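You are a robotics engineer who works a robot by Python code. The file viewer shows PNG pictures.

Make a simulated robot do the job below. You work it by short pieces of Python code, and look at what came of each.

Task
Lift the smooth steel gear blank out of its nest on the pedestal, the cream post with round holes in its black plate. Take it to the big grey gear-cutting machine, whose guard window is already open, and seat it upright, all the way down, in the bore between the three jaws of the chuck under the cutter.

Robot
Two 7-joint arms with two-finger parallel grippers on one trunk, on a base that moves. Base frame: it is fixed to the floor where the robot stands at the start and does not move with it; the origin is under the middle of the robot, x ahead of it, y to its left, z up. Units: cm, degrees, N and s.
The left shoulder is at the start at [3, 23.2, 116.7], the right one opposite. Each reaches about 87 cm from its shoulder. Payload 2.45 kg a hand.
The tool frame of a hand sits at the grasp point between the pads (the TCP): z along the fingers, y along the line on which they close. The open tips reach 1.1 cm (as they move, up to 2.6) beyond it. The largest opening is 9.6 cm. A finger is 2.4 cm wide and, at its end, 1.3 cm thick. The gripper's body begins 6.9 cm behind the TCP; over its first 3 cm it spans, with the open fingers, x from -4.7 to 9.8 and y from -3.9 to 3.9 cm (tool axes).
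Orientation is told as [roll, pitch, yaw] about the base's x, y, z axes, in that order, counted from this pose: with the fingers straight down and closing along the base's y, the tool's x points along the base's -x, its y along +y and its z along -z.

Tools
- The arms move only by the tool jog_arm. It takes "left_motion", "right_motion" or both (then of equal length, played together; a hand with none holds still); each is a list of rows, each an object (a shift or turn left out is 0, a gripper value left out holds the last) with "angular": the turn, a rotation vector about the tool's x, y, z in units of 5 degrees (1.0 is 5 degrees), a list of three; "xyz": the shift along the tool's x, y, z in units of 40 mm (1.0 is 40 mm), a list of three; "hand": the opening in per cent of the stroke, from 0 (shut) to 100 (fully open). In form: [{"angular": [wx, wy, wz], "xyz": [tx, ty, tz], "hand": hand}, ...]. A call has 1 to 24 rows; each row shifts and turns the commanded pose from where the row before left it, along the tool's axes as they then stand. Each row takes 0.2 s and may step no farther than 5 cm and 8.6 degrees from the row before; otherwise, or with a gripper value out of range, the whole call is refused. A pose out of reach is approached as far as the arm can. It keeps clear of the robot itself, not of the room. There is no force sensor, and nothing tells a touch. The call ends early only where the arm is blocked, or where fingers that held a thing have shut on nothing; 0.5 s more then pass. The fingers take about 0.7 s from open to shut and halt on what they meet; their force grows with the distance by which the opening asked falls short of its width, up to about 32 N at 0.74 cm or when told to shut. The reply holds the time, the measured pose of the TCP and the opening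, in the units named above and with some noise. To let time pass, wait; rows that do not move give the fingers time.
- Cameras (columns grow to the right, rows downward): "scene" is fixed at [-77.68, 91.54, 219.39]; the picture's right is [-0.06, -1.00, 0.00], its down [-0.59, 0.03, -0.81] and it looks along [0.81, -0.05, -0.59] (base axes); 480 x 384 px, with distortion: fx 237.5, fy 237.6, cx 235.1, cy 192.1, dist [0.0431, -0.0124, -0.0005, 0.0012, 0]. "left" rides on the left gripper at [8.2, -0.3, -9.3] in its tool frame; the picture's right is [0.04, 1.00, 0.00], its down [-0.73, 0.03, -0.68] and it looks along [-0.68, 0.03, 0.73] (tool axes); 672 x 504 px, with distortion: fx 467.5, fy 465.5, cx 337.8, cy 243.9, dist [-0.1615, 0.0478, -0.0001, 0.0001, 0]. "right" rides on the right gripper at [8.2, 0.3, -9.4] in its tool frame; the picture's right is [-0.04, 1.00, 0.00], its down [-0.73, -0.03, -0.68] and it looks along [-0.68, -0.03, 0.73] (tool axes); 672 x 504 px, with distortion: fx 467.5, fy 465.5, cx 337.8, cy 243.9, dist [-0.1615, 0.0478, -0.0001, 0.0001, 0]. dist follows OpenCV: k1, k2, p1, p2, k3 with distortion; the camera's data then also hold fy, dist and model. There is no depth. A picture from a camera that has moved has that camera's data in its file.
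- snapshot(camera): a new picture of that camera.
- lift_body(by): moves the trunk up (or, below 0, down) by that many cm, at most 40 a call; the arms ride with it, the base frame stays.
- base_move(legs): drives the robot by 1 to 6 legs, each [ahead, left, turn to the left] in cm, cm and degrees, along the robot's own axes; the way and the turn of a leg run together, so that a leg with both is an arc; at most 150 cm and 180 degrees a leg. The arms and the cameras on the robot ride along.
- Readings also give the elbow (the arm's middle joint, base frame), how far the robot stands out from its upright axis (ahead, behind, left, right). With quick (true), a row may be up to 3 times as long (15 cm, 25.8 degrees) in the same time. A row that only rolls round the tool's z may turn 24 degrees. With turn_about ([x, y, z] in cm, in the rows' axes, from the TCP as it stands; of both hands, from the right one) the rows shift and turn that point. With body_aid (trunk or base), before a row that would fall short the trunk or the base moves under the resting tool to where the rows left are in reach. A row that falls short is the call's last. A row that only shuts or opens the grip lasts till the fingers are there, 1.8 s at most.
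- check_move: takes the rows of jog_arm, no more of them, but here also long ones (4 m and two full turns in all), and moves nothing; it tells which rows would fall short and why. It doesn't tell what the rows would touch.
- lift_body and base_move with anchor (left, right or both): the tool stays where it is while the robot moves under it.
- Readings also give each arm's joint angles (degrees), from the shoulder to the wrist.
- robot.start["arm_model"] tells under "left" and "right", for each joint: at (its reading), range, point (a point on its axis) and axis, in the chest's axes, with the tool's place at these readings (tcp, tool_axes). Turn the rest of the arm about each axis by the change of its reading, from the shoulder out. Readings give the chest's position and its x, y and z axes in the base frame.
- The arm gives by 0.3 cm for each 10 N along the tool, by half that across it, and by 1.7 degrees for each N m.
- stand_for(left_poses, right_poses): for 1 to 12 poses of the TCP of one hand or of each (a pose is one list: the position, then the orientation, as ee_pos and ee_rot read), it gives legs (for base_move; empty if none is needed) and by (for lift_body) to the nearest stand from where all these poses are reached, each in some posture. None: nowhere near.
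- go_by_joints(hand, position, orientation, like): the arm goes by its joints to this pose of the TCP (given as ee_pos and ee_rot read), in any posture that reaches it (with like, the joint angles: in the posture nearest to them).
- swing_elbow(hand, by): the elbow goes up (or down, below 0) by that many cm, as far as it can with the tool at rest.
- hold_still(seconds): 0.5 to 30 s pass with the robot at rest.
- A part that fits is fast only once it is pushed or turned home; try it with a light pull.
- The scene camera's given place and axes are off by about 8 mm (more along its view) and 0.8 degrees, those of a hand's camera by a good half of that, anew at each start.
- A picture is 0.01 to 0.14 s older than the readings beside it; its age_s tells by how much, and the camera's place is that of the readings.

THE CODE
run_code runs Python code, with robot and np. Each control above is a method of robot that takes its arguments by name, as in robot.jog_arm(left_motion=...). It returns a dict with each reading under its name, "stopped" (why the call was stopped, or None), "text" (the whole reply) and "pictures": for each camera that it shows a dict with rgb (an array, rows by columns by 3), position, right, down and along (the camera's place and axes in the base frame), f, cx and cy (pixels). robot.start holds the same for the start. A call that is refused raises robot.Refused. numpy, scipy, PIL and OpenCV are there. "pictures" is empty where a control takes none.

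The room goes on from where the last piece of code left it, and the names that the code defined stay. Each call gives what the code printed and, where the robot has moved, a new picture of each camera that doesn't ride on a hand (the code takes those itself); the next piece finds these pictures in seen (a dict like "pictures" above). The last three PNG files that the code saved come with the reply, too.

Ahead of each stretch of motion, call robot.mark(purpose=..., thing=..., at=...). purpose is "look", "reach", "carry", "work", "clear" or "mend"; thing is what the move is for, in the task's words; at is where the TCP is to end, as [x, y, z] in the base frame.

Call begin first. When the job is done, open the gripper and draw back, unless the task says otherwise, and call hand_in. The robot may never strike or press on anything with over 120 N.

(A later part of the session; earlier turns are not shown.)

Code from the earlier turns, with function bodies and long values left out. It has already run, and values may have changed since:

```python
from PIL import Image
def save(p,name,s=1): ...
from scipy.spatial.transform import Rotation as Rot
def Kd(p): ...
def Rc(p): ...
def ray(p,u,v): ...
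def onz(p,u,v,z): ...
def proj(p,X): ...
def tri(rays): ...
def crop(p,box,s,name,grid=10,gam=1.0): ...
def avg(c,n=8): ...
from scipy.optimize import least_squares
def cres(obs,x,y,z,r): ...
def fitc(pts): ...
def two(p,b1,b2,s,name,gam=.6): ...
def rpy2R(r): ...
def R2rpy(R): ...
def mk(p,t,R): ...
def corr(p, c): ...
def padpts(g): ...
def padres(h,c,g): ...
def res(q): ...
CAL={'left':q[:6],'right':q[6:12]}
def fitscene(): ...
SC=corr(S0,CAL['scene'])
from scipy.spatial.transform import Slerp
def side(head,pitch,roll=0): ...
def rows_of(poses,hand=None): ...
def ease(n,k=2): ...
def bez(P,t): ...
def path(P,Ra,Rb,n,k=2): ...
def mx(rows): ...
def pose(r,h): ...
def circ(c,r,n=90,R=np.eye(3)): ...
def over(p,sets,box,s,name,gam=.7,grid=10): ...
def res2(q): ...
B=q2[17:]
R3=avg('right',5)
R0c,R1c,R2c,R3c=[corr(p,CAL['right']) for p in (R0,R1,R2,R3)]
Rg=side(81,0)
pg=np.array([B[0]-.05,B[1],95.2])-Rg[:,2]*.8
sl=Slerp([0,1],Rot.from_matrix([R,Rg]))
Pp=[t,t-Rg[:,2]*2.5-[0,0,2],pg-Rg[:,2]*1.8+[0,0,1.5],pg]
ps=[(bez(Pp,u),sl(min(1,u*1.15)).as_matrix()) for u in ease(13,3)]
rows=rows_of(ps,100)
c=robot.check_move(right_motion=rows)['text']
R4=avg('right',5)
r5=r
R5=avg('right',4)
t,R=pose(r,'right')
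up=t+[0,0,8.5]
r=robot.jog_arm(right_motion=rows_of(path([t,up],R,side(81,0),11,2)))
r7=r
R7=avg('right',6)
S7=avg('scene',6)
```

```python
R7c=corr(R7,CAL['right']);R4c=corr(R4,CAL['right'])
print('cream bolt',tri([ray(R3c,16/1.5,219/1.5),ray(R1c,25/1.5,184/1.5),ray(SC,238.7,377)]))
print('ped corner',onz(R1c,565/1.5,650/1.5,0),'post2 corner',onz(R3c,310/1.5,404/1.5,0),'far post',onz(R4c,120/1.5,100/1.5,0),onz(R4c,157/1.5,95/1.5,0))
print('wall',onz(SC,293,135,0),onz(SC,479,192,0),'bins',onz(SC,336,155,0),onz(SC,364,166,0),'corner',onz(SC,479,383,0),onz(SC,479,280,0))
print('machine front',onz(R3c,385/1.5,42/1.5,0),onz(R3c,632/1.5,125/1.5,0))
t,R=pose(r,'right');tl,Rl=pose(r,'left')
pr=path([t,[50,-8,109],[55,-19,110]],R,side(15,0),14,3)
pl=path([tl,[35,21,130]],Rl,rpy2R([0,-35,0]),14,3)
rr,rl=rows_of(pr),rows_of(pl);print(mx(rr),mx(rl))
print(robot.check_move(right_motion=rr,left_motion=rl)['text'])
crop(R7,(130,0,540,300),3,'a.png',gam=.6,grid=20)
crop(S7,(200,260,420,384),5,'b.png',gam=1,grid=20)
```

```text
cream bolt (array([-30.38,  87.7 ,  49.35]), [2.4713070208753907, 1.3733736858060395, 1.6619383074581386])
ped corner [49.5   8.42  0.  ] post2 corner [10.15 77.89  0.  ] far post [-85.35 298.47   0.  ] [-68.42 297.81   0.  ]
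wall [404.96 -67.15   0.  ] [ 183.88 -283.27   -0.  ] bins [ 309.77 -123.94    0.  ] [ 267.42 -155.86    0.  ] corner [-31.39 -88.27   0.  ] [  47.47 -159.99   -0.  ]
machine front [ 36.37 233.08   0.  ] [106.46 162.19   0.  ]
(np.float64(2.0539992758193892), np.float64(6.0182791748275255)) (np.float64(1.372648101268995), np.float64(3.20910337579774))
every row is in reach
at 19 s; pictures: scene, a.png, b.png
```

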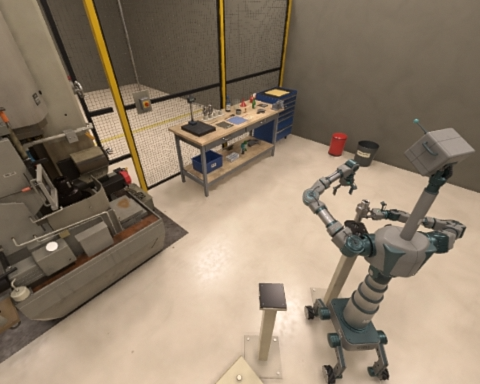

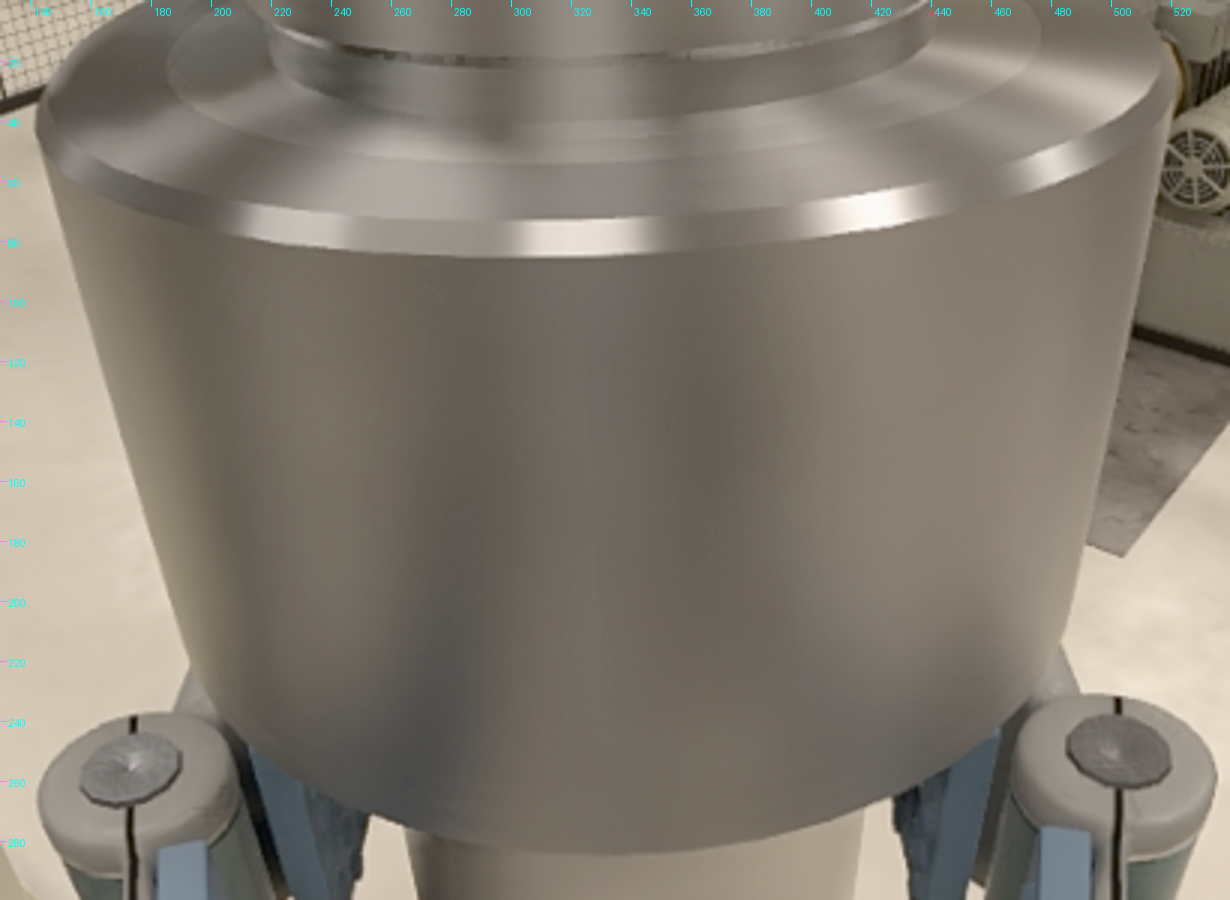

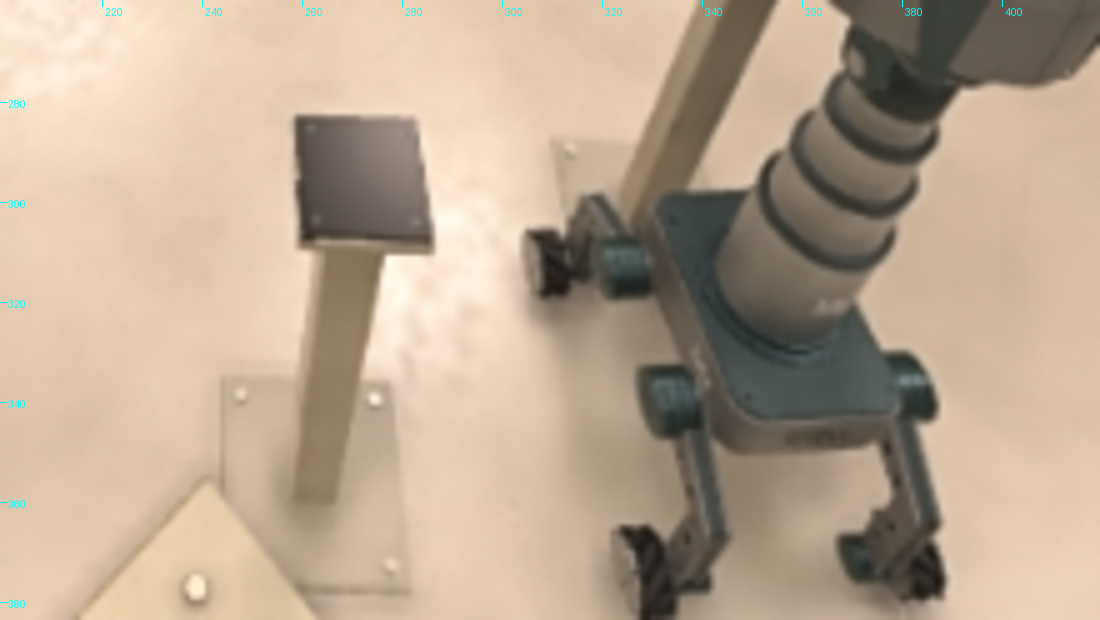

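```python
robot.mark(purpose='carry',thing='steel gear blank',at=[55,-19,110])
r=robot.jog_arm(right_motion=rr,left_motion=rl);print(r['text']);print(pose(r,'right'))
r8=r;R8=avg('right',4);L8=avg('left',4);save(R8,'a.png',1)
Image.fromarray(L8['rgb'][::-1,::-1]).resize((1008,756),Image.LANCZOS).save('b.png')
```

```text
clock: 22.8
left_ee_pos: [34.64, 21.23, 130.16]
left_ee_rot: [0.1, -35.0, 0.1]
left_width: 9.62
left_joint angles: [139.0, 55.2, -76.0, 125.3, 108.9, -104.7, 73.3]
left_elbow: [17.79, 49.75, 133.12]
right_ee_pos: [55.17, -19.0, 110.06]
right_ee_rot: [-23.2, 89.8, 172.0]
right_width: 4.68
right_joint angles: [60.2, 61.6, -65.8, 132.8, -9.4, -52.2, -98.1]
right_elbow: [19.64, -52.29, 107.73]
left joints allow a turn about the tool's z of: [240.0, -100.0]
right joints allow a turn about the tool's z of: [290.0, -120.0]
trunk travel left (down, up): [-33.6, 23.1]
robot x, y, heading: [-0.2, -0.15, -0.2]
stands out: [58.4, 27.5, 56.6, 59.3]
chest position: [1.71, -0.17, 116.88]
chest axes: [[0.9985, 0.0001, -0.0551], [0.0, 1.0, 0.0014], [0.0551, -0.0014, 0.9985]]
(array([ 55.17, -19.  , 110.06]), array([[ 0.  ,  0.26,  0.97],
       [-0.  , -0.97,  0.26],
       [ 1.  , -0.  , -0.  ]]))
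at 23 s; pictures: scene, a.png, b.png
```

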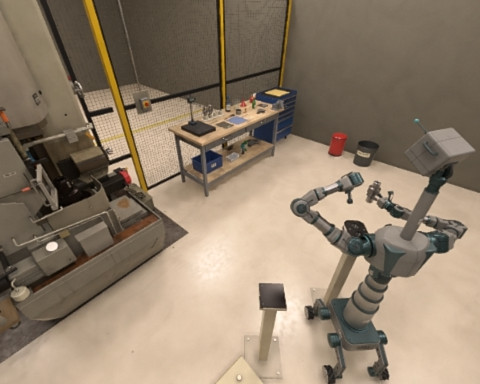

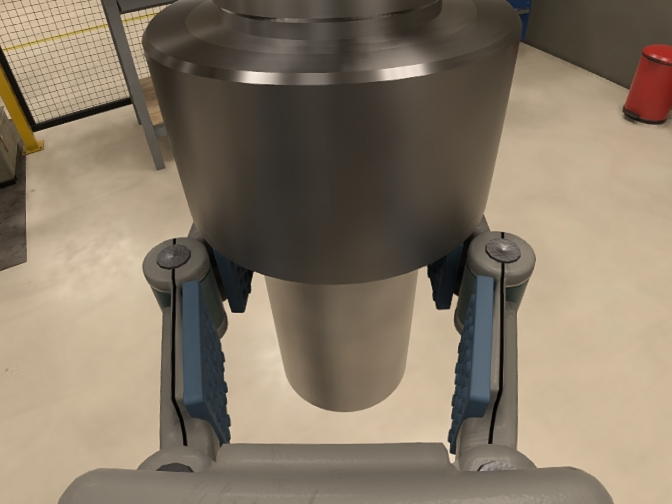

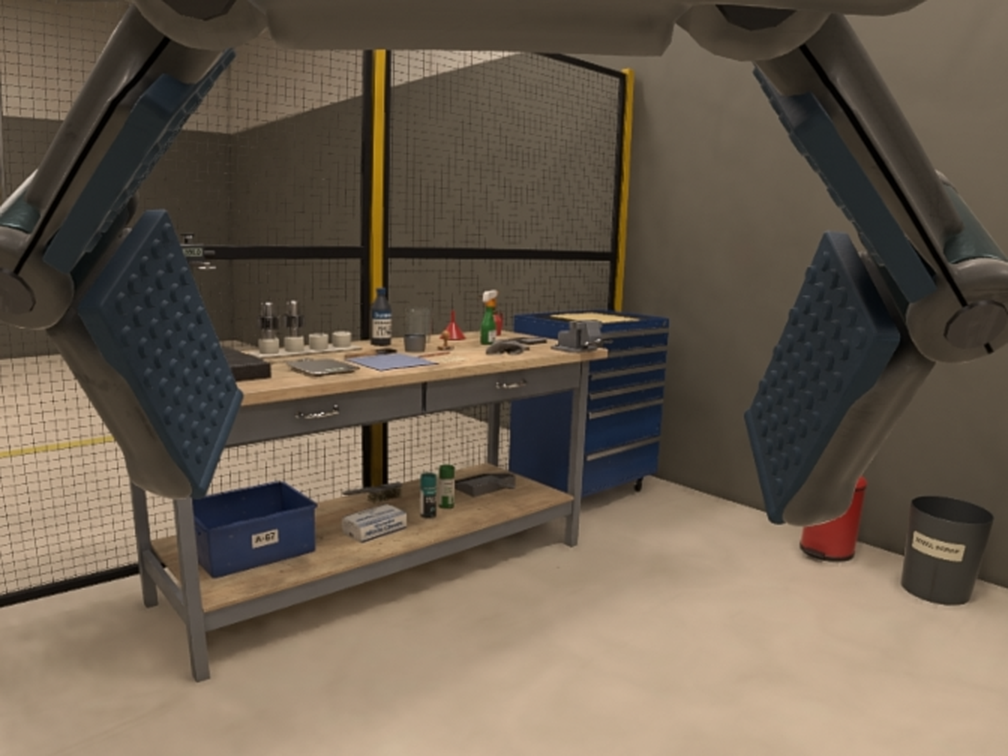

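```python
def legs_of(cur,wps):
    L=[];x,y,h=cur
    for X,Y,H in wps:
        a=np.radians(h);d=np.array([[np.cos(a),np.sin(a)],[-np.sin(a),np.cos(a)]])@[X-x,Y-y];w=np.radians(H-h)
        if abs(w)>1e-6:
            V=np.array([[np.sin(w),-(1-np.cos(w))],[1-np.cos(w),np.sin(w)]])/w;d=np.linalg.solve(V,d)
        L.append([float(d[0]),float(d[1]),float(H-h)]);x,y,h=X,Y,H
    return L
def Rz(a): return Rot.from_euler('z',a,degrees=True).as_matrix()
def tcp_after(r,wp,h='right'):
    x,y,a=r['robot x, y, heading'];return (Rz(wp[2]-a)@(np.array(r[h+'_ee_pos'])-[x,y,0])+[wp[0],wp[1],0]).tolist()
wps=[(-18,0,0),(-18,-42,0),(0,-54,0),(76,-54,0),(98,-12,30)]
L=legs_of(r['robot x, y, heading'],wps);print(np.array(L))
robot.mark(purpose='carry',thing='steel gear blank',at=tcp_after(r,wps[-1]))
r=robot.base_move(legs=L);print(r['text'])
r9=r;R9=avg('right',3);L9=avg('left',3);S9=avg('scene',4);save(R9,'a.png',1)
def flip(p,n,s=1.5,gam=.8): Image.fromarray((255*(p['rgb'][::-1,::-1]/255.)**gam).astype(np.uint8)).resize((int(672*s),int(504*s)),Image.LANCZOS).save(n)
flip(L9,'b.png')
```

```text
[[-17.8    0.12   0.2 ]
 [  0.   -42.     0.  ]
 [ 18.   -12.     0.  ]
 [ 76.     0.     0.  ]
 [ 32.49  35.28  30.  ]]
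clock: 34.6
left_ee_pos: [119.86, 24.79, 130.09]
left_ee_rot: [0.0, -34.8, 30.1]
left_width: 9.62
left_joint angles: [139.0, 55.2, -76.0, 125.3, 108.9, -104.8, 73.3]
left_elbow: [90.81, 40.9, 133.23]
right_ee_pos: [157.67, 0.1, 110.04]
right_ee_rot: [-22.3, 89.7, -157.1]
right_width: 4.68
right_joint angles: [60.3, 61.6, -65.7, 132.9, -9.4, -52.3, -98.1]
right_elbow: [143.3, -46.29, 107.93]
trunk travel left (down, up): [-33.7, 23.0]
robot x, y, heading: [100.74, -10.85, 29.9]
stands out: [58.4, 31.2, 56.6, 59.3]
chest position: [102.16, -10.27, 116.73]
chest axes: [[0.8648, 0.499, -0.055], [-0.4997, 0.8662, 0.0012], [0.0483, 0.0264, 0.9985]]
at 35 s; pictures: scene, a.png, b.png
```

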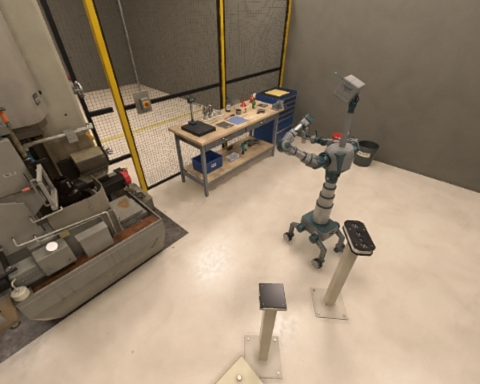

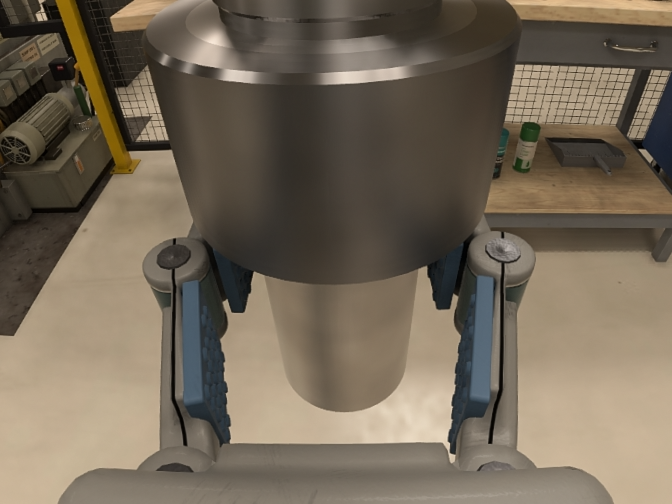

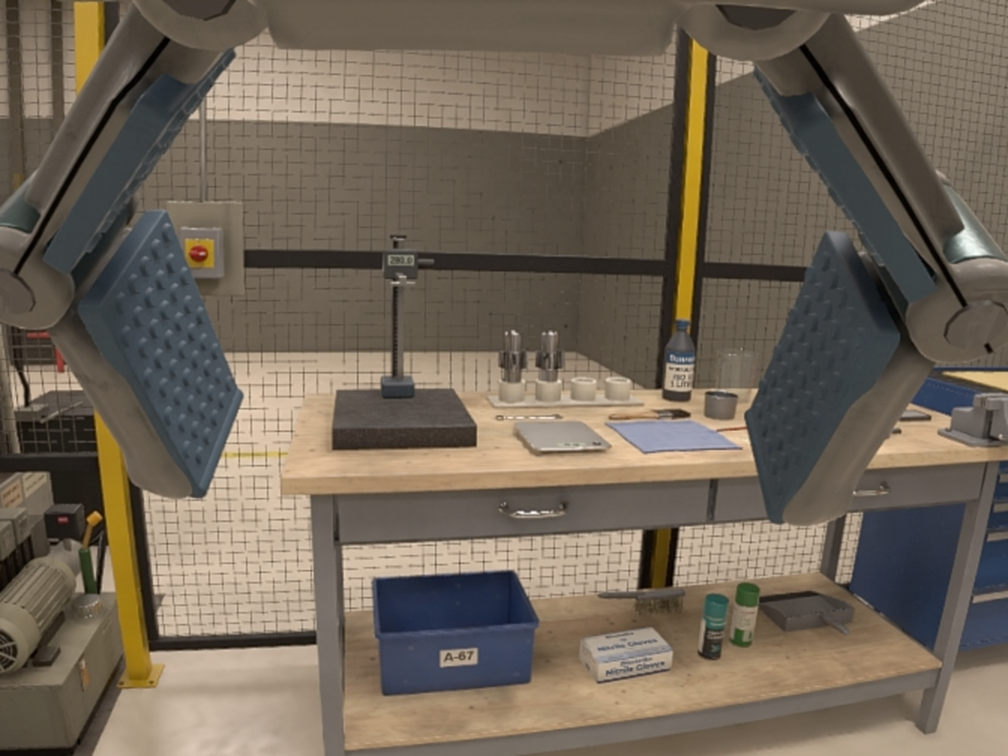

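```python
wps=[(88,38,52),(58,106,62)]
L=legs_of(r['robot x, y, heading'],wps);print(np.array(L))
robot.mark(purpose='carry',thing='steel gear blank',at=tcp_after(r,wps[-1]))
r=robot.base_move(legs=L);print(r['text'])
r10=r;R10=avg('right',3);L10=avg('left',8);S10=avg('scene',4);save(R10,'a.png',1)
flip(L10,'b.png',2,.65)
```

```text
[[22.53 45.53 22.1 ]
 [40.74 62.27 10.  ]]
clock: 41.9
left_ee_pos: [55.34, 146.96, 130.0]
left_ee_rot: [0.1, -34.9, 61.6]
left_width: 9.62
left_joint angles: [139.0, 55.2, -76.0, 125.3, 108.9, -104.8, 73.3]
left_elbow: [22.08, 145.71, 133.29]
right_ee_pos: [100.33, 145.83, 110.0]
right_ee_rot: [-24.8, 89.7, -128.0]
right_width: 4.68
right_joint angles: [60.0, 61.6, -65.8, 132.9, -9.7, -52.3, -98.0]
right_elbow: [112.73, 98.87, 107.95]
trunk travel left (down, up): [-33.7, 23.0]
robot x, y, heading: [57.48, 106.67, 61.3]
stands out: [58.3, 30.6, 56.6, 59.4]
chest position: [58.52, 107.88, 116.78]
chest axes: [[0.4748, 0.8784, -0.0551], [-0.8797, 0.4755, 0.0014], [0.0274, 0.0478, 0.9985]]
at 42 s; pictures: scene, a.png, b.png
```

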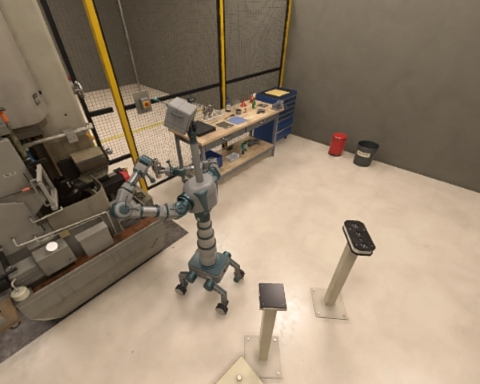

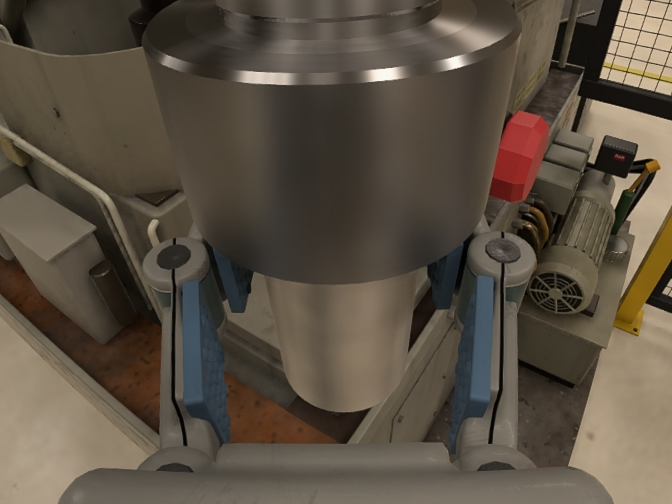

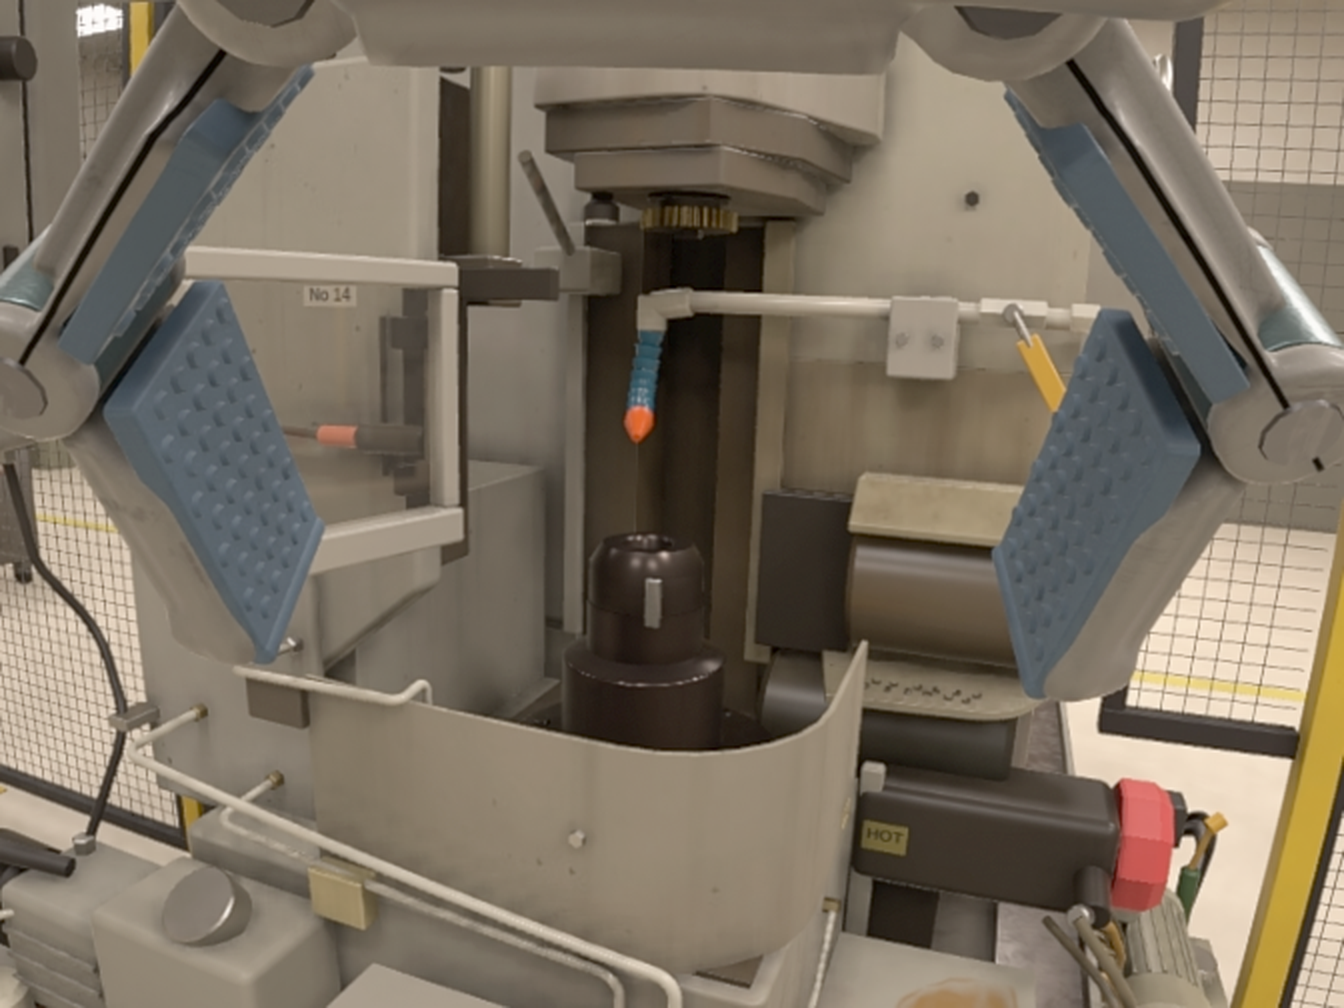

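```python
def uf(X,Y,s=2): return 671-((X+.5)/s-.5),503-((Y+.5)/s-.5)
L10c=corr(L10,CAL['left']);R10c=corr(R10,CAL['right'])
F={'bore':((646,542),(60.5,178.5)),'winTopHinge':((452,264),(39.5,163.5)),'winBotHinge':((461,510),(54,187.5)),'wallEnd':((864,642),(90.5,174.5)),'bracketBL':((888,375),(69,142.5)),'bracketBR':((953,379),(78,140)),'bolt':((971,199),(65,114.3)),'pipeEnd':((200,712),(11.7,237.5)),'knob':((203,905),(51.3,245.5)),'wallbolt':((577,838),(90,206.5)),'orange':((336,435),(25.5,189)),'brass':((338,896),(64,233.5)),'cutter':((690,218),(35,137.5)),'hose':((650,333),(27.5,150.5)),'nozzle':((639,424),(35.5,165))}
for k,(a,b) in F.items():
    X,e=tri([ray(L10c,*uf(*a)),ray(SC,*b)]);print(k,X,np.round(e,1))
crop(L10['rgb'][::-1,::-1],(270,240,380,350),9,'a.png',gam=.5)
```

```text
bore [ 89.9  219.5  111.13] [0.1 0.1]
winTopHinge [ 68.34 210.8  137.14] [0.1 0.1]
winBotHinge [ 68.95 210.95 117.32] [0. 0.]
wallEnd [109.27 207.93 101.8 ] [0.1 0.1]
bracketBL [119.4  219.82 128.06] [0. 0.]
bracketBR [124.31 214.68 128.02] [0.1 0.1]
bolt [129.29 219.   148.51] [0. 0.]
pipeEnd [ 46.66 238.08  91.63] [0.4 0.4]
knob [ 45.79 215.96  82.33] [0.4 0.4]
wallbolt [ 73.98 196.87  94.08] [0.2 0.2]
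orange [ 60.54 222.09 122.57] [0.2 0.2]
brass [ 57.27 213.03  82.42] [0.2 0.2]
cutter [ 96.53 226.1  143.51] [0.5 0.5]
hose [ 98.77 238.73 131.63] [0.1 0.1]
nozzle [ 96.63 237.15 120.59] [0.3 0.3]
at 42 s; pictures: a.png
```

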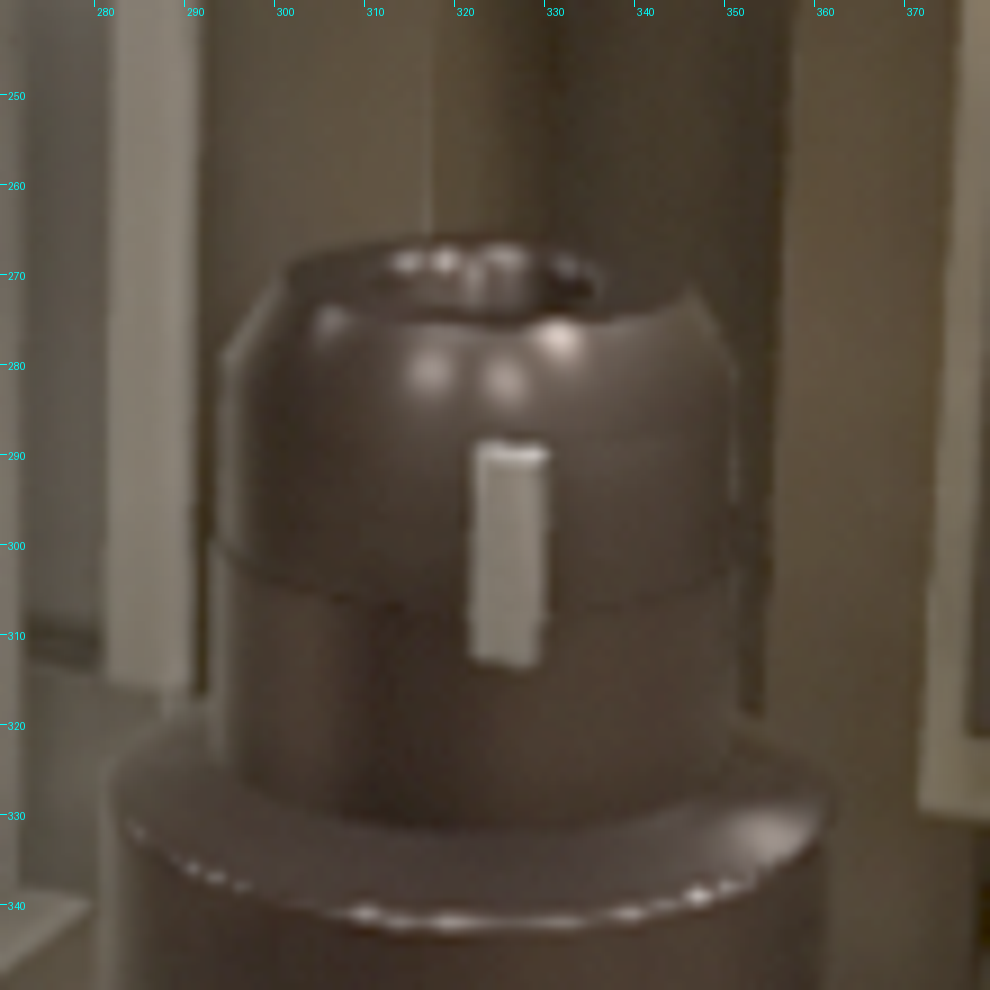

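```python
C=np.array([89.9,219.5,111.1]);Mh=44.5
def mf(X): return Rz(-Mh)@(np.array(X)-[C[0],C[1],0])
print('win free top',mf(onz(SC,38.5,181.5,137.1)),'bot',mf(onz(SC,55,209,114.7)),'handle',mf(onz(SC,30,180,134)),mf(onz(SC,46,205.5,117)))
print('floor',[mf(onz(SC,u,v,0)) for u,v in [(62,317),(110,285),(160,251)]],mf(onz(R3c,385/1.5,42/1.5,0)),mf(onz(R3c,632/1.5,125/1.5,0)))
for z in (40,45,50,55):print(z,'rim',mf(onz(SC,33,293,z)),mf(onz(SC,160,219,z)),mf(onz(R10c,0,315,z)),mf(onz(R10c,135,462,z)))
print('red',mf(tri([ray(L10c,*uf(1143,845)),ray(SC,125.5,176.5),ray(R10c,520,155)])[0]))
print('wall top',[mf(onz(L10c,*uf(*a),101.8)) for a in [(430,705),(600,743),(700,752),(790,735),(830,700)]])
th=78;ctr=C[:2]+(Rz(Mh)@[-73,-30,0])[:2];print(ctr,Rz(-th)@(C-[*ctr,0]))
# blank pose in the right camera
hb={'big':[(141.5,42),(150,56),(175,68),(210,77),(260,83),(315,85),(370,82),(420,75),(470,64),(505,47),(521,28)],
'low':[(200,234),(230,259),(270,277),(300,282),(332,284.3),(370,281),(410,271),(445,254),(472,231)],
'bot':[(293,389),(305,400),(322,408),(343,411.3),(362,409.5),(380,402),(394,390),(402,378)]}
def fitblank(p,t,hb):
    def f(q):
        Rb=Rot.from_rotvec([q[3],q[4],0]).as_matrix();o=[]
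        pp=mk(p,Rb.T@(p['position']-q[:3]),Rb.T@Rc(p))
        return cres([(pp,hb['big'])],0,0,q[5],3.89)+cres([(pp,hb['low'])],0,0,0,3.89)+cres([(pp,hb['bot'])],0,0,q[6],q[7])+[(q[7]-2.4)*1]
    s=least_squares(f,[t[0],t[1],t[2]+1.4,0,0,4.4,-8.5,2.4]);return s.x,np.abs(s.fun).max()
t,R=pose(r7,'right');qb,e=fitblank(R7c,t,hb);print(qb,np.degrees(qb[3:5]),e)
ax=Rot.from_rotvec([qb[3],qb[4],0]).as_matrix()[:,2];bot=qb[:3]+ax*qb[6]
print('tool frame: collar',R.T@(qb[:3]-t),'bottom',R.T@(bot-t),'axis deg',np.degrees(R.T@ax))
botC=Rc(R7c).T@(bot-R7c['position']);axC=Rc(R7c).T@ax
nest=[(297,398),(293,412),(292,425),(295,440),(391,395),(397,408),(399,422),(395,439)]
print('nest',fitc([onz(R7c,u,v,93.35) for u,v in nest]),'bot',bot)
```

```text
win free top [-44.34  15.82 137.1 ] bot [-42.82  15.98 114.7 ] handle [-32.45  18.31 134.  ] [-38.45  18.76 117.  ]
floor [array([-25.02,  51.09,   0.  ]), array([-26.67,   9.08,   0.  ]), array([-28.04, -47.73,  -0.  ])] [-28.66  47.2    0.  ] [-28.36 -52.48   0.  ]
40 rim [-21.45  54.62  40.  ] [-24.6  -58.97  40.  ] [-43.71  37.49  40.  ] [-47.33 -17.44  40.  ]
45 rim [-26.7   53.83  45.  ] [-29.76 -56.59  45.  ] [-44.23  30.92  45.  ] [-47.62 -20.5   45.  ]
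50 rim [-31.95  53.03  50.  ] [-34.92 -54.22  50.  ] [-44.76  24.36  50.  ] [-47.92 -23.55  50.  ]
55 rim [-37.2   52.23  55.  ] [-40.08 -51.84  55.  ] [-45.28  17.79  55.  ] [-48.21 -26.6   55.  ]
red [ 18.6  -54.58  77.24]
wall top [array([-25.51,   9.08, 101.8 ]), array([-26.18,  -6.31, 101.8 ]), array([-24.64, -13.7 , 101.8 ]), array([-19.14, -19.34, 101.8 ]), array([-10.94, -21.09, 101.8 ])]
[ 58.86 146.94] [ 77.43 -15.27 111.1 ]
[ 40.88  -3.87 106.84   0.01  -0.01   4.28  -8.53   2.41] [ 0.73 -0.42] 0.02299814864655847
tool frame: collar [1.22 0.2  0.99] bottom [-7.31  0.22  1.05] axis deg [57.29 -0.14 -0.42]
nest (array([40.87, -3.91]), np.float64(2.52), np.float64(0.033)) bot [40.94 -3.76 98.31]
at 42 s; pictures: none, as the robot has not moved
```

```python
crop(S10,(150,220,260,320),9,'a.png',gam=.8)
crop(S9,(270,195,360,275),11,'b.png',gam=.8)
crop(R3,(190,0,480,100),4,'c.png',gam=.6,grid=20)
print('rim corner',mf(tri([ray(R10c,578,68),ray(SC,125.5,186.5)])[0]))
for z in (55,60,65):print(z,mf(onz(R10c,352,443,z)),mf(onz(R10c,440,325,z)),mf(onz(SC,160,218,z)),mf(onz(SC,130,194,z)))
```

```text
rim corner [  7.66 -53.01  86.16]
55 [-29.11 -50.46  55.  ] [ -3.98 -52.39  55.  ] [-38.87 -52.67  55.  ] [ 19.12 -52.98  55.  ]
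60 [-30.92 -51.63  60.  ] [ -7.77 -53.4   60.  ] [-44.07 -50.27  60.  ] [ 12.16 -50.57  60.  ]
65 [-32.72 -52.79  65.  ] [-11.57 -54.42  65.  ] [-49.26 -47.87  65.  ] [  5.19 -48.16  65.  ]
at 42 s; pictures: a.png, b.png, c.png
```

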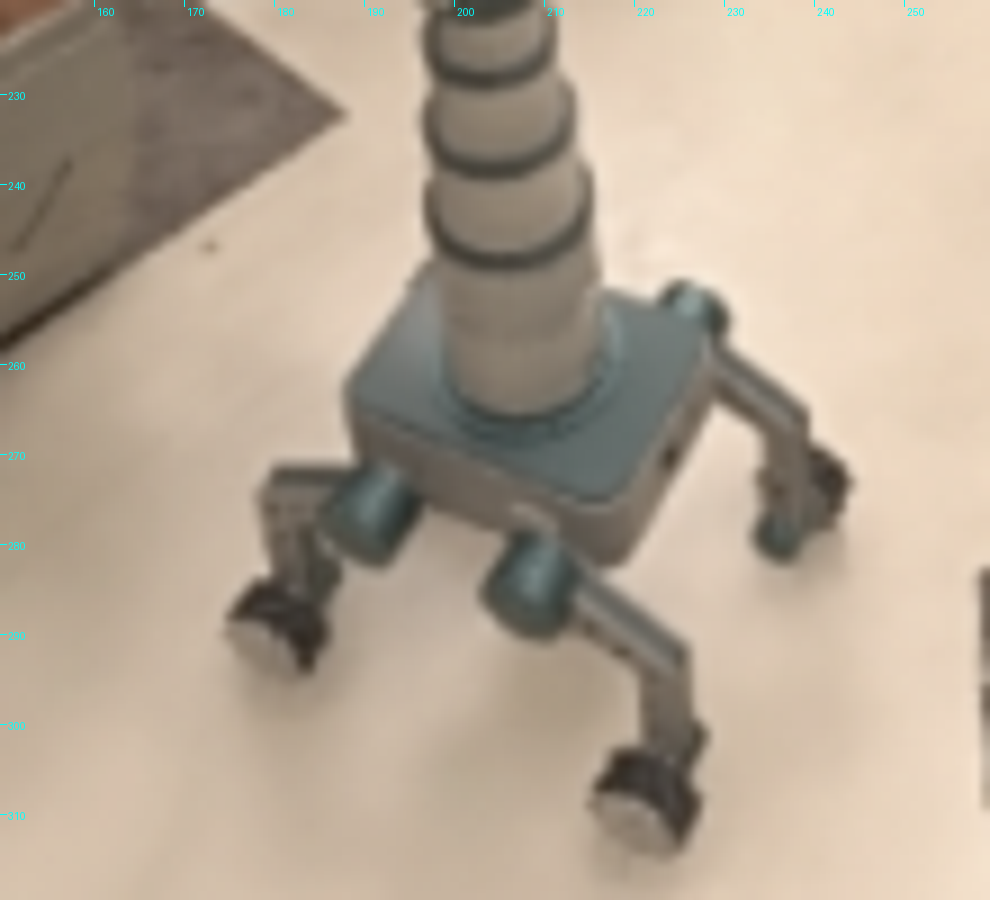

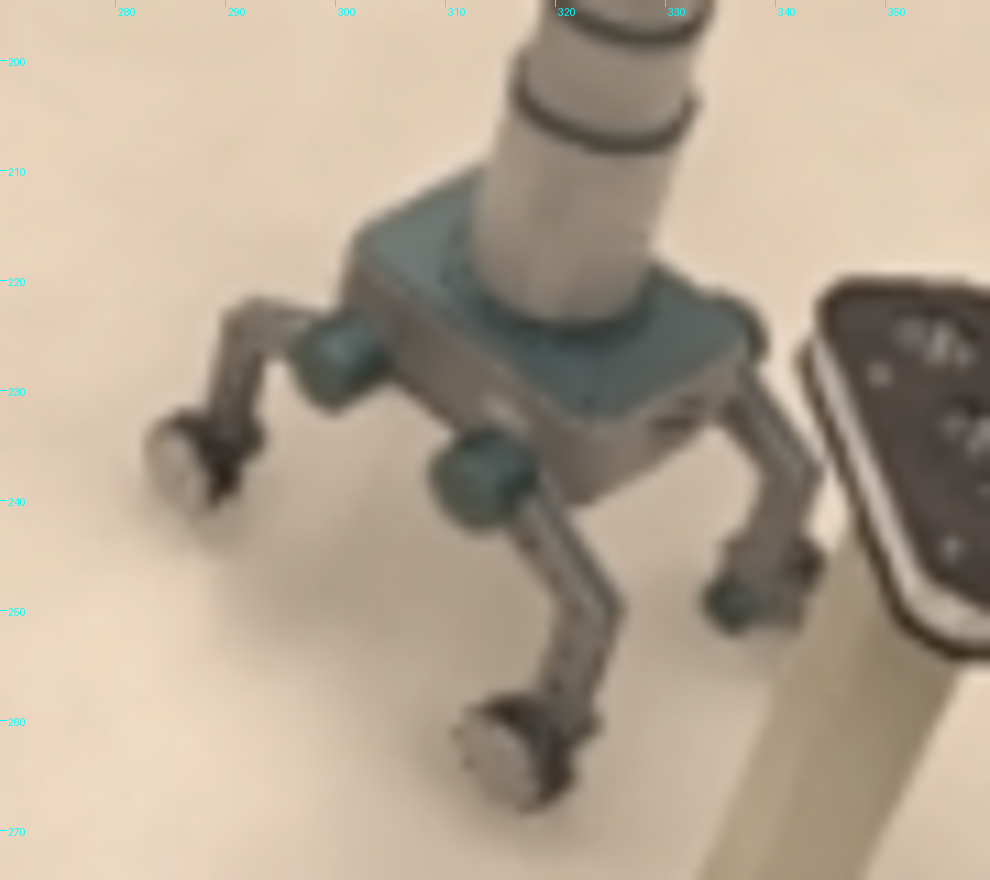

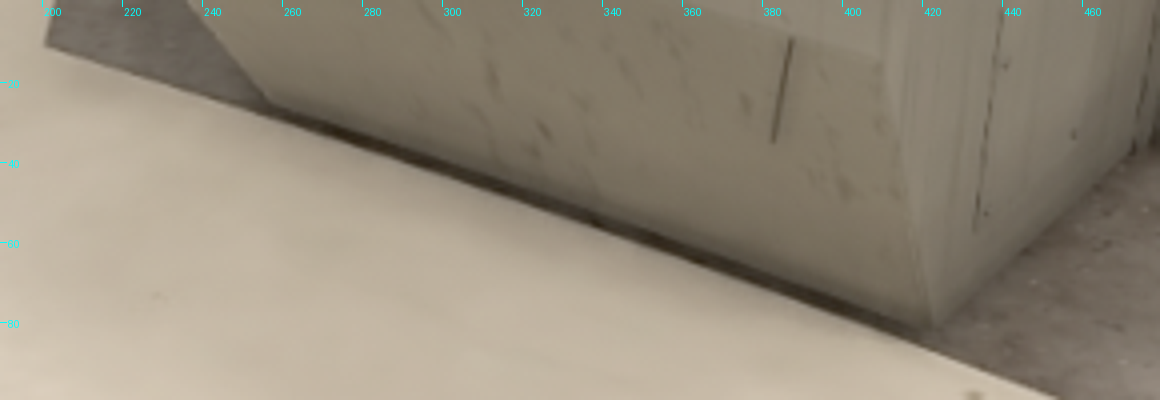

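```python
for a,b in (((387.5,9),(157,237.5)),((383,35),(151,247))):
    X,e=tri([ray(R3c,*a),ray(SC,*b)]);print('scratch',mf(X),e)
def onlat(p,u,v,lat):
    o,d=ray(p,u,v);o=mf(o);d=Rz(-Mh)@d;return o+d*(lat-o[1])/d[1]
print('end profile',[onlat(R3c,u,v,-52) for u,v in [(422,79),(418,55),(414,35),(410,15),(411,0)]])
print('left profile',[onlat(SC,u,v,51) for u,v in [(60,317),(45,319.5),(30,318),(17,306)]])
def rray(rr,u,v):
    x,y,h=rr['robot x, y, heading'];o,d=ray(SC,u,v);return Rz(-h)@(o-[x,y,0]),Rz(-h)@d
print('knee',tri([rray(r10,179.5,271.5),rray(r9,291.5,222),rray(r7,317,299)]))
print('deck',tri([rray(r10,187.5,262),rray(r9,302,216),rray(r7,331,299)]))
print('wheel hub',tri([rray(r10,178,291.5),rray(r9,285.5,237),rray(r7,306,312.5)]))
```

```text
scratch [-44.04 -42.13  38.84] [0.26105387026558385, 0.2610538702655469]
scratch [-36.45 -36.45  23.07] [0.5700373334129273, 0.5700373334129013]
end profile [array([-27.14, -52.  ,   1.47]), array([-33.98, -52.  ,  16.97]), array([-39.54, -52.  ,  28.61]), array([-44.48, -52.  ,  39.02]), array([-44.67, -52.  ,  44.99])]
left profile [array([-32.45,  51.  ,  10.33]), array([-73.55,  51.  ,  65.03]), array([-92.46,  51.  ,  93.82]), array([-92.44,  51.  , 105.73])]
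knee (array([22.61, 16.49, 27.76]), [1.364960448497501, 0.4101707306408852, 0.985535149317565])
deck (array([15.36, 10.91, 39.96]), [0.7425770756665576, 0.36410473283257067, 0.5116572462601303])
wheel hub (array([22.1 , 23.09,  7.01]), [0.5188393917371397, 0.045844647481095936, 0.4796310190706322])
at 42 s; pictures: none, as the robot has not moved
```

```python
th=78;ctr=C[:2]+(Rz(Mh)@[-76,-28,0])[:2];wp=(ctr[0],ctr[1],th);print(wp)
robot.mark(purpose='carry',thing='steel gear blank',at=(np.array(tcp_after(r,wp))+[0,0,12]).tolist())
r=robot.lift_body(by=12);print(r['right_ee_pos'],r['right_width'],r['stopped'],r['stands out'])
assert r['stopped'] is None and r['right_ee_pos'][2]>120
L=legs_of(r['robot x, y, heading'],[wp]);print(L)
r=robot.base_move(legs=L);print(r['text'])
r11=r;R11=avg('right',4);L11=avg('left',8);S11=avg('scene',6);save(R11,'a.png',1)
flip(L11,'b.png',2,.65);crop(S11,(0,80,230,310),5,'c.png',gam=.7,grid=20)
```

```text
(np.float64(55.31842526467803), np.float64(146.25988333689426), 78)
[100.42, 145.92, 121.76] 4.68 None [58.4, 30.6, 55.6, 58.9]
[[36.50218791268883, 15.86314726158193, 16.700000000000003]]
clock: 47.0
left_ee_pos: [41.13, 183.85, 142.05]
left_ee_rot: [0.0, -34.9, 78.8]
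left_width: 9.62
left_joint angles: [119.4, 50.8, -56.9, 124.5, 103.6, -115.4, 75.7]
left_elbow: [12.24, 176.69, 142.11]
right_ee_pos: [84.31, 195.93, 121.89]
right_ee_rot: [-28.7, 89.6, -114.7]
right_width: 4.68
right_joint angles: [51.1, 58.9, -58.1, 131.2, -8.1, -50.7, -103.2]
right_elbow: [109.21, 153.88, 117.41]
trunk travel left (down, up): [-45.6, 11.0]
robot x, y, heading: [55.13, 145.63, 79.0]
stands out: [58.4, 30.9, 55.6, 58.8]
chest position: [55.61, 146.39, 128.82]
chest axes: [[0.1948, 0.9808, -0.0124], [-0.9808, 0.1948, 0.0015], [0.0039, 0.0119, 0.9999]]
at 47 s; pictures: scene, a.png, b.png, c.png
```

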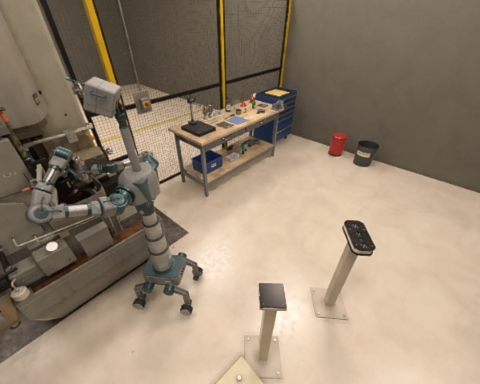

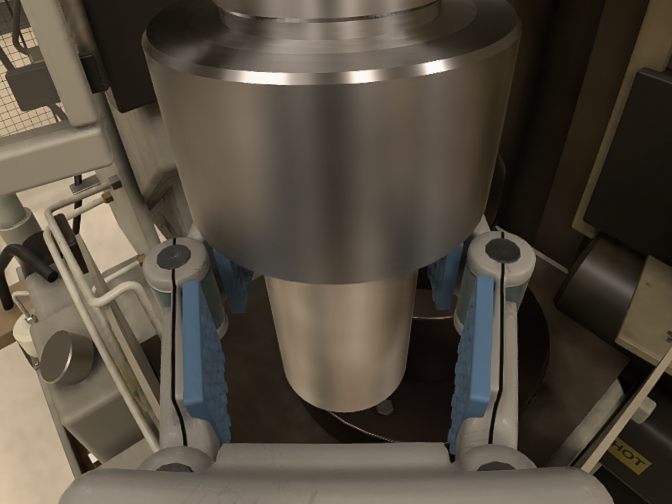

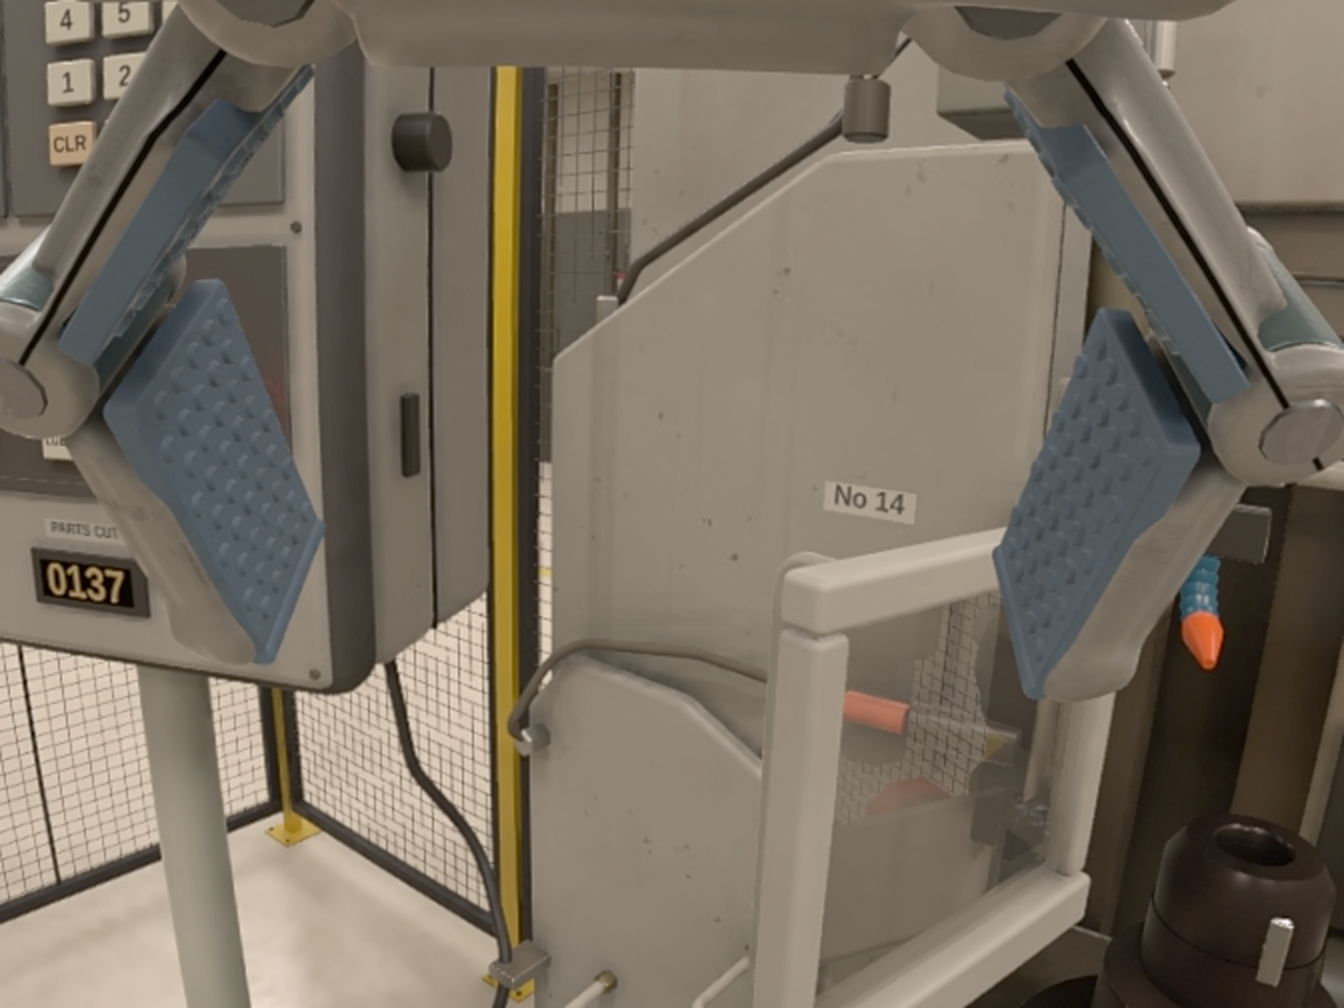

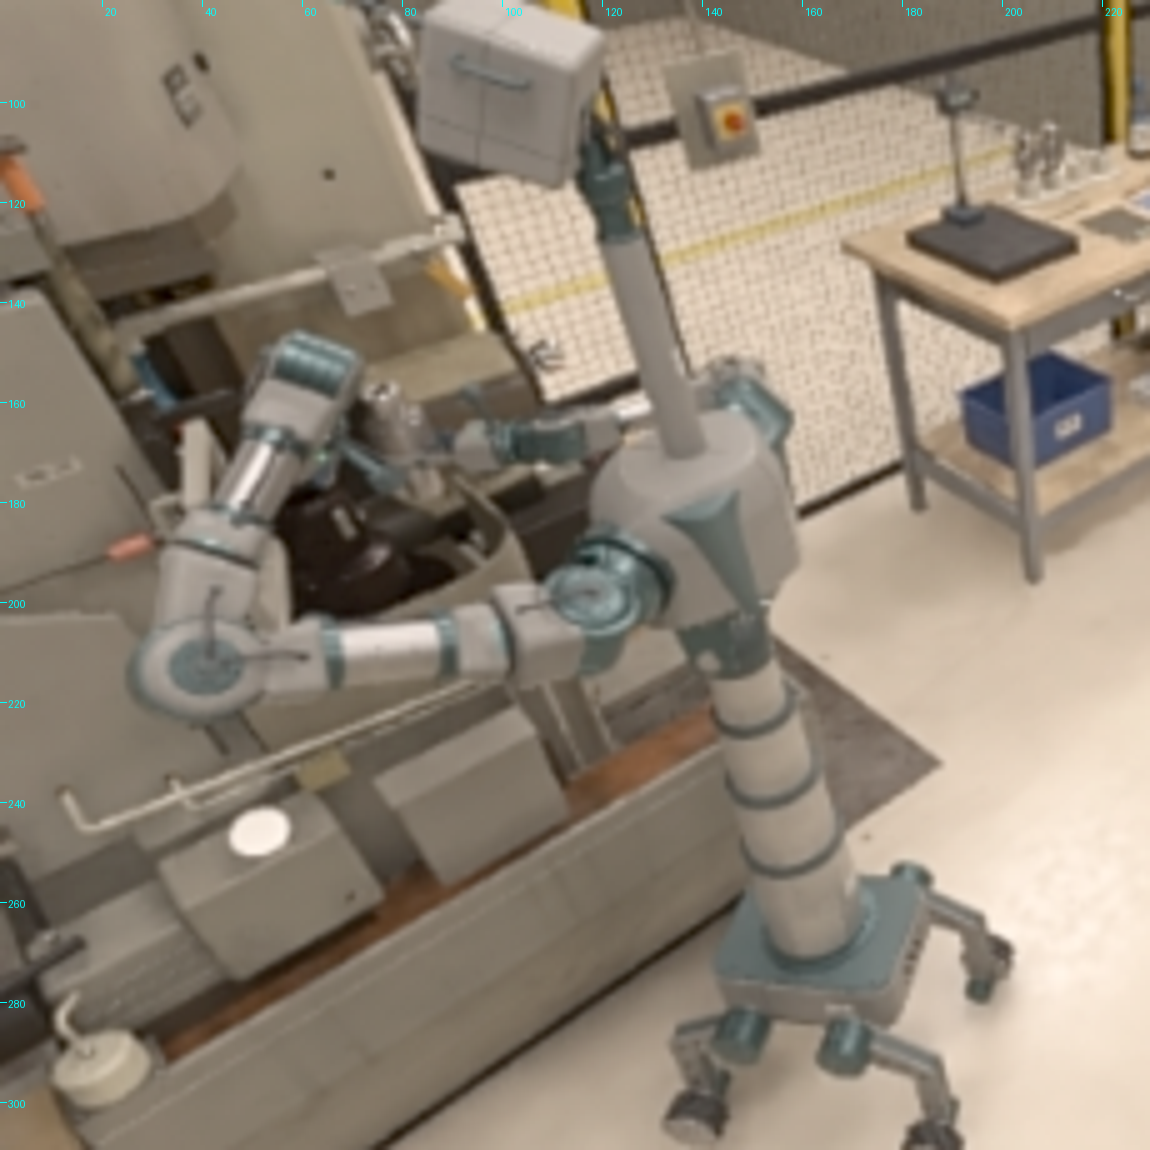

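```python
L11c=corr(L11,CAL['left']);R11c=corr(R11,CAL['right'])
print('bore',tri([ray(L10c,*uf(646,542)),ray(L11c,*uf(1254,843)),ray(SC,60.5,178.5)]),tri([ray(L10c,*uf(646,542)),ray(L11c,*uf(1254,843))]))
for k,a,b in [('bracket top',(557,270),(1271,508)),('bracket bot',(557,299),(1264,562)),('nozzle',(638,442),(1208,668)),('hinge',(461,510),(1088,877))]:
    X,e=tri([ray(L10c,*uf(*a)),ray(L11c,*uf(*b))]);print(k,X,mf(X),e)
over(L11c,[circ(C,2.6,40),circ(C,4.5,60)],(0,0,130,120),8,'a.png',gam=.45)
over(R11c,[circ(C,2.6,40),circ(C,4.5,60),circ(C-[0,0,2],5.6,60),circ(C-[0,0,6],5.6,60)],(290,100,590,460),3,'b.png',gam=.45,grid=20)
print(pose(r,'right'))
```

```text
bore (array([ 90.02, 219.73, 111.13]), [0.1447417809294518, 0.20613768329889293, 0.14548712305596667]) (array([ 90.24, 220.15, 110.99]), [0.12813784079093787, 0.1281378407909196])
bracket top [ 77.17 211.25 137.1 ] [-14.86   3.04 137.1 ] [0.1562238090315164, 0.15622380903154565]
bracket bot [ 76.97 210.8  134.53] [-15.32   2.86 134.53] [0.05351059703233119, 0.05351059703230466]
nozzle [ 94.85 232.89 119.34] [ 12.91   6.08 119.34] [0.03619937410572078, 0.03619937410572191]
hinge [ 68.78 210.17 117.51] [-21.6    8.15 117.51] [0.023428507071302798, 0.02342850707128717]
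(array([ 84.31, 195.93, 121.89]), array([[ 0.  ,  1.  , -0.07],
       [ 0.01,  0.07,  1.  ],
       [ 1.  , -0.  , -0.01]]))
at 47 s; pictures: a.png, b.png
```

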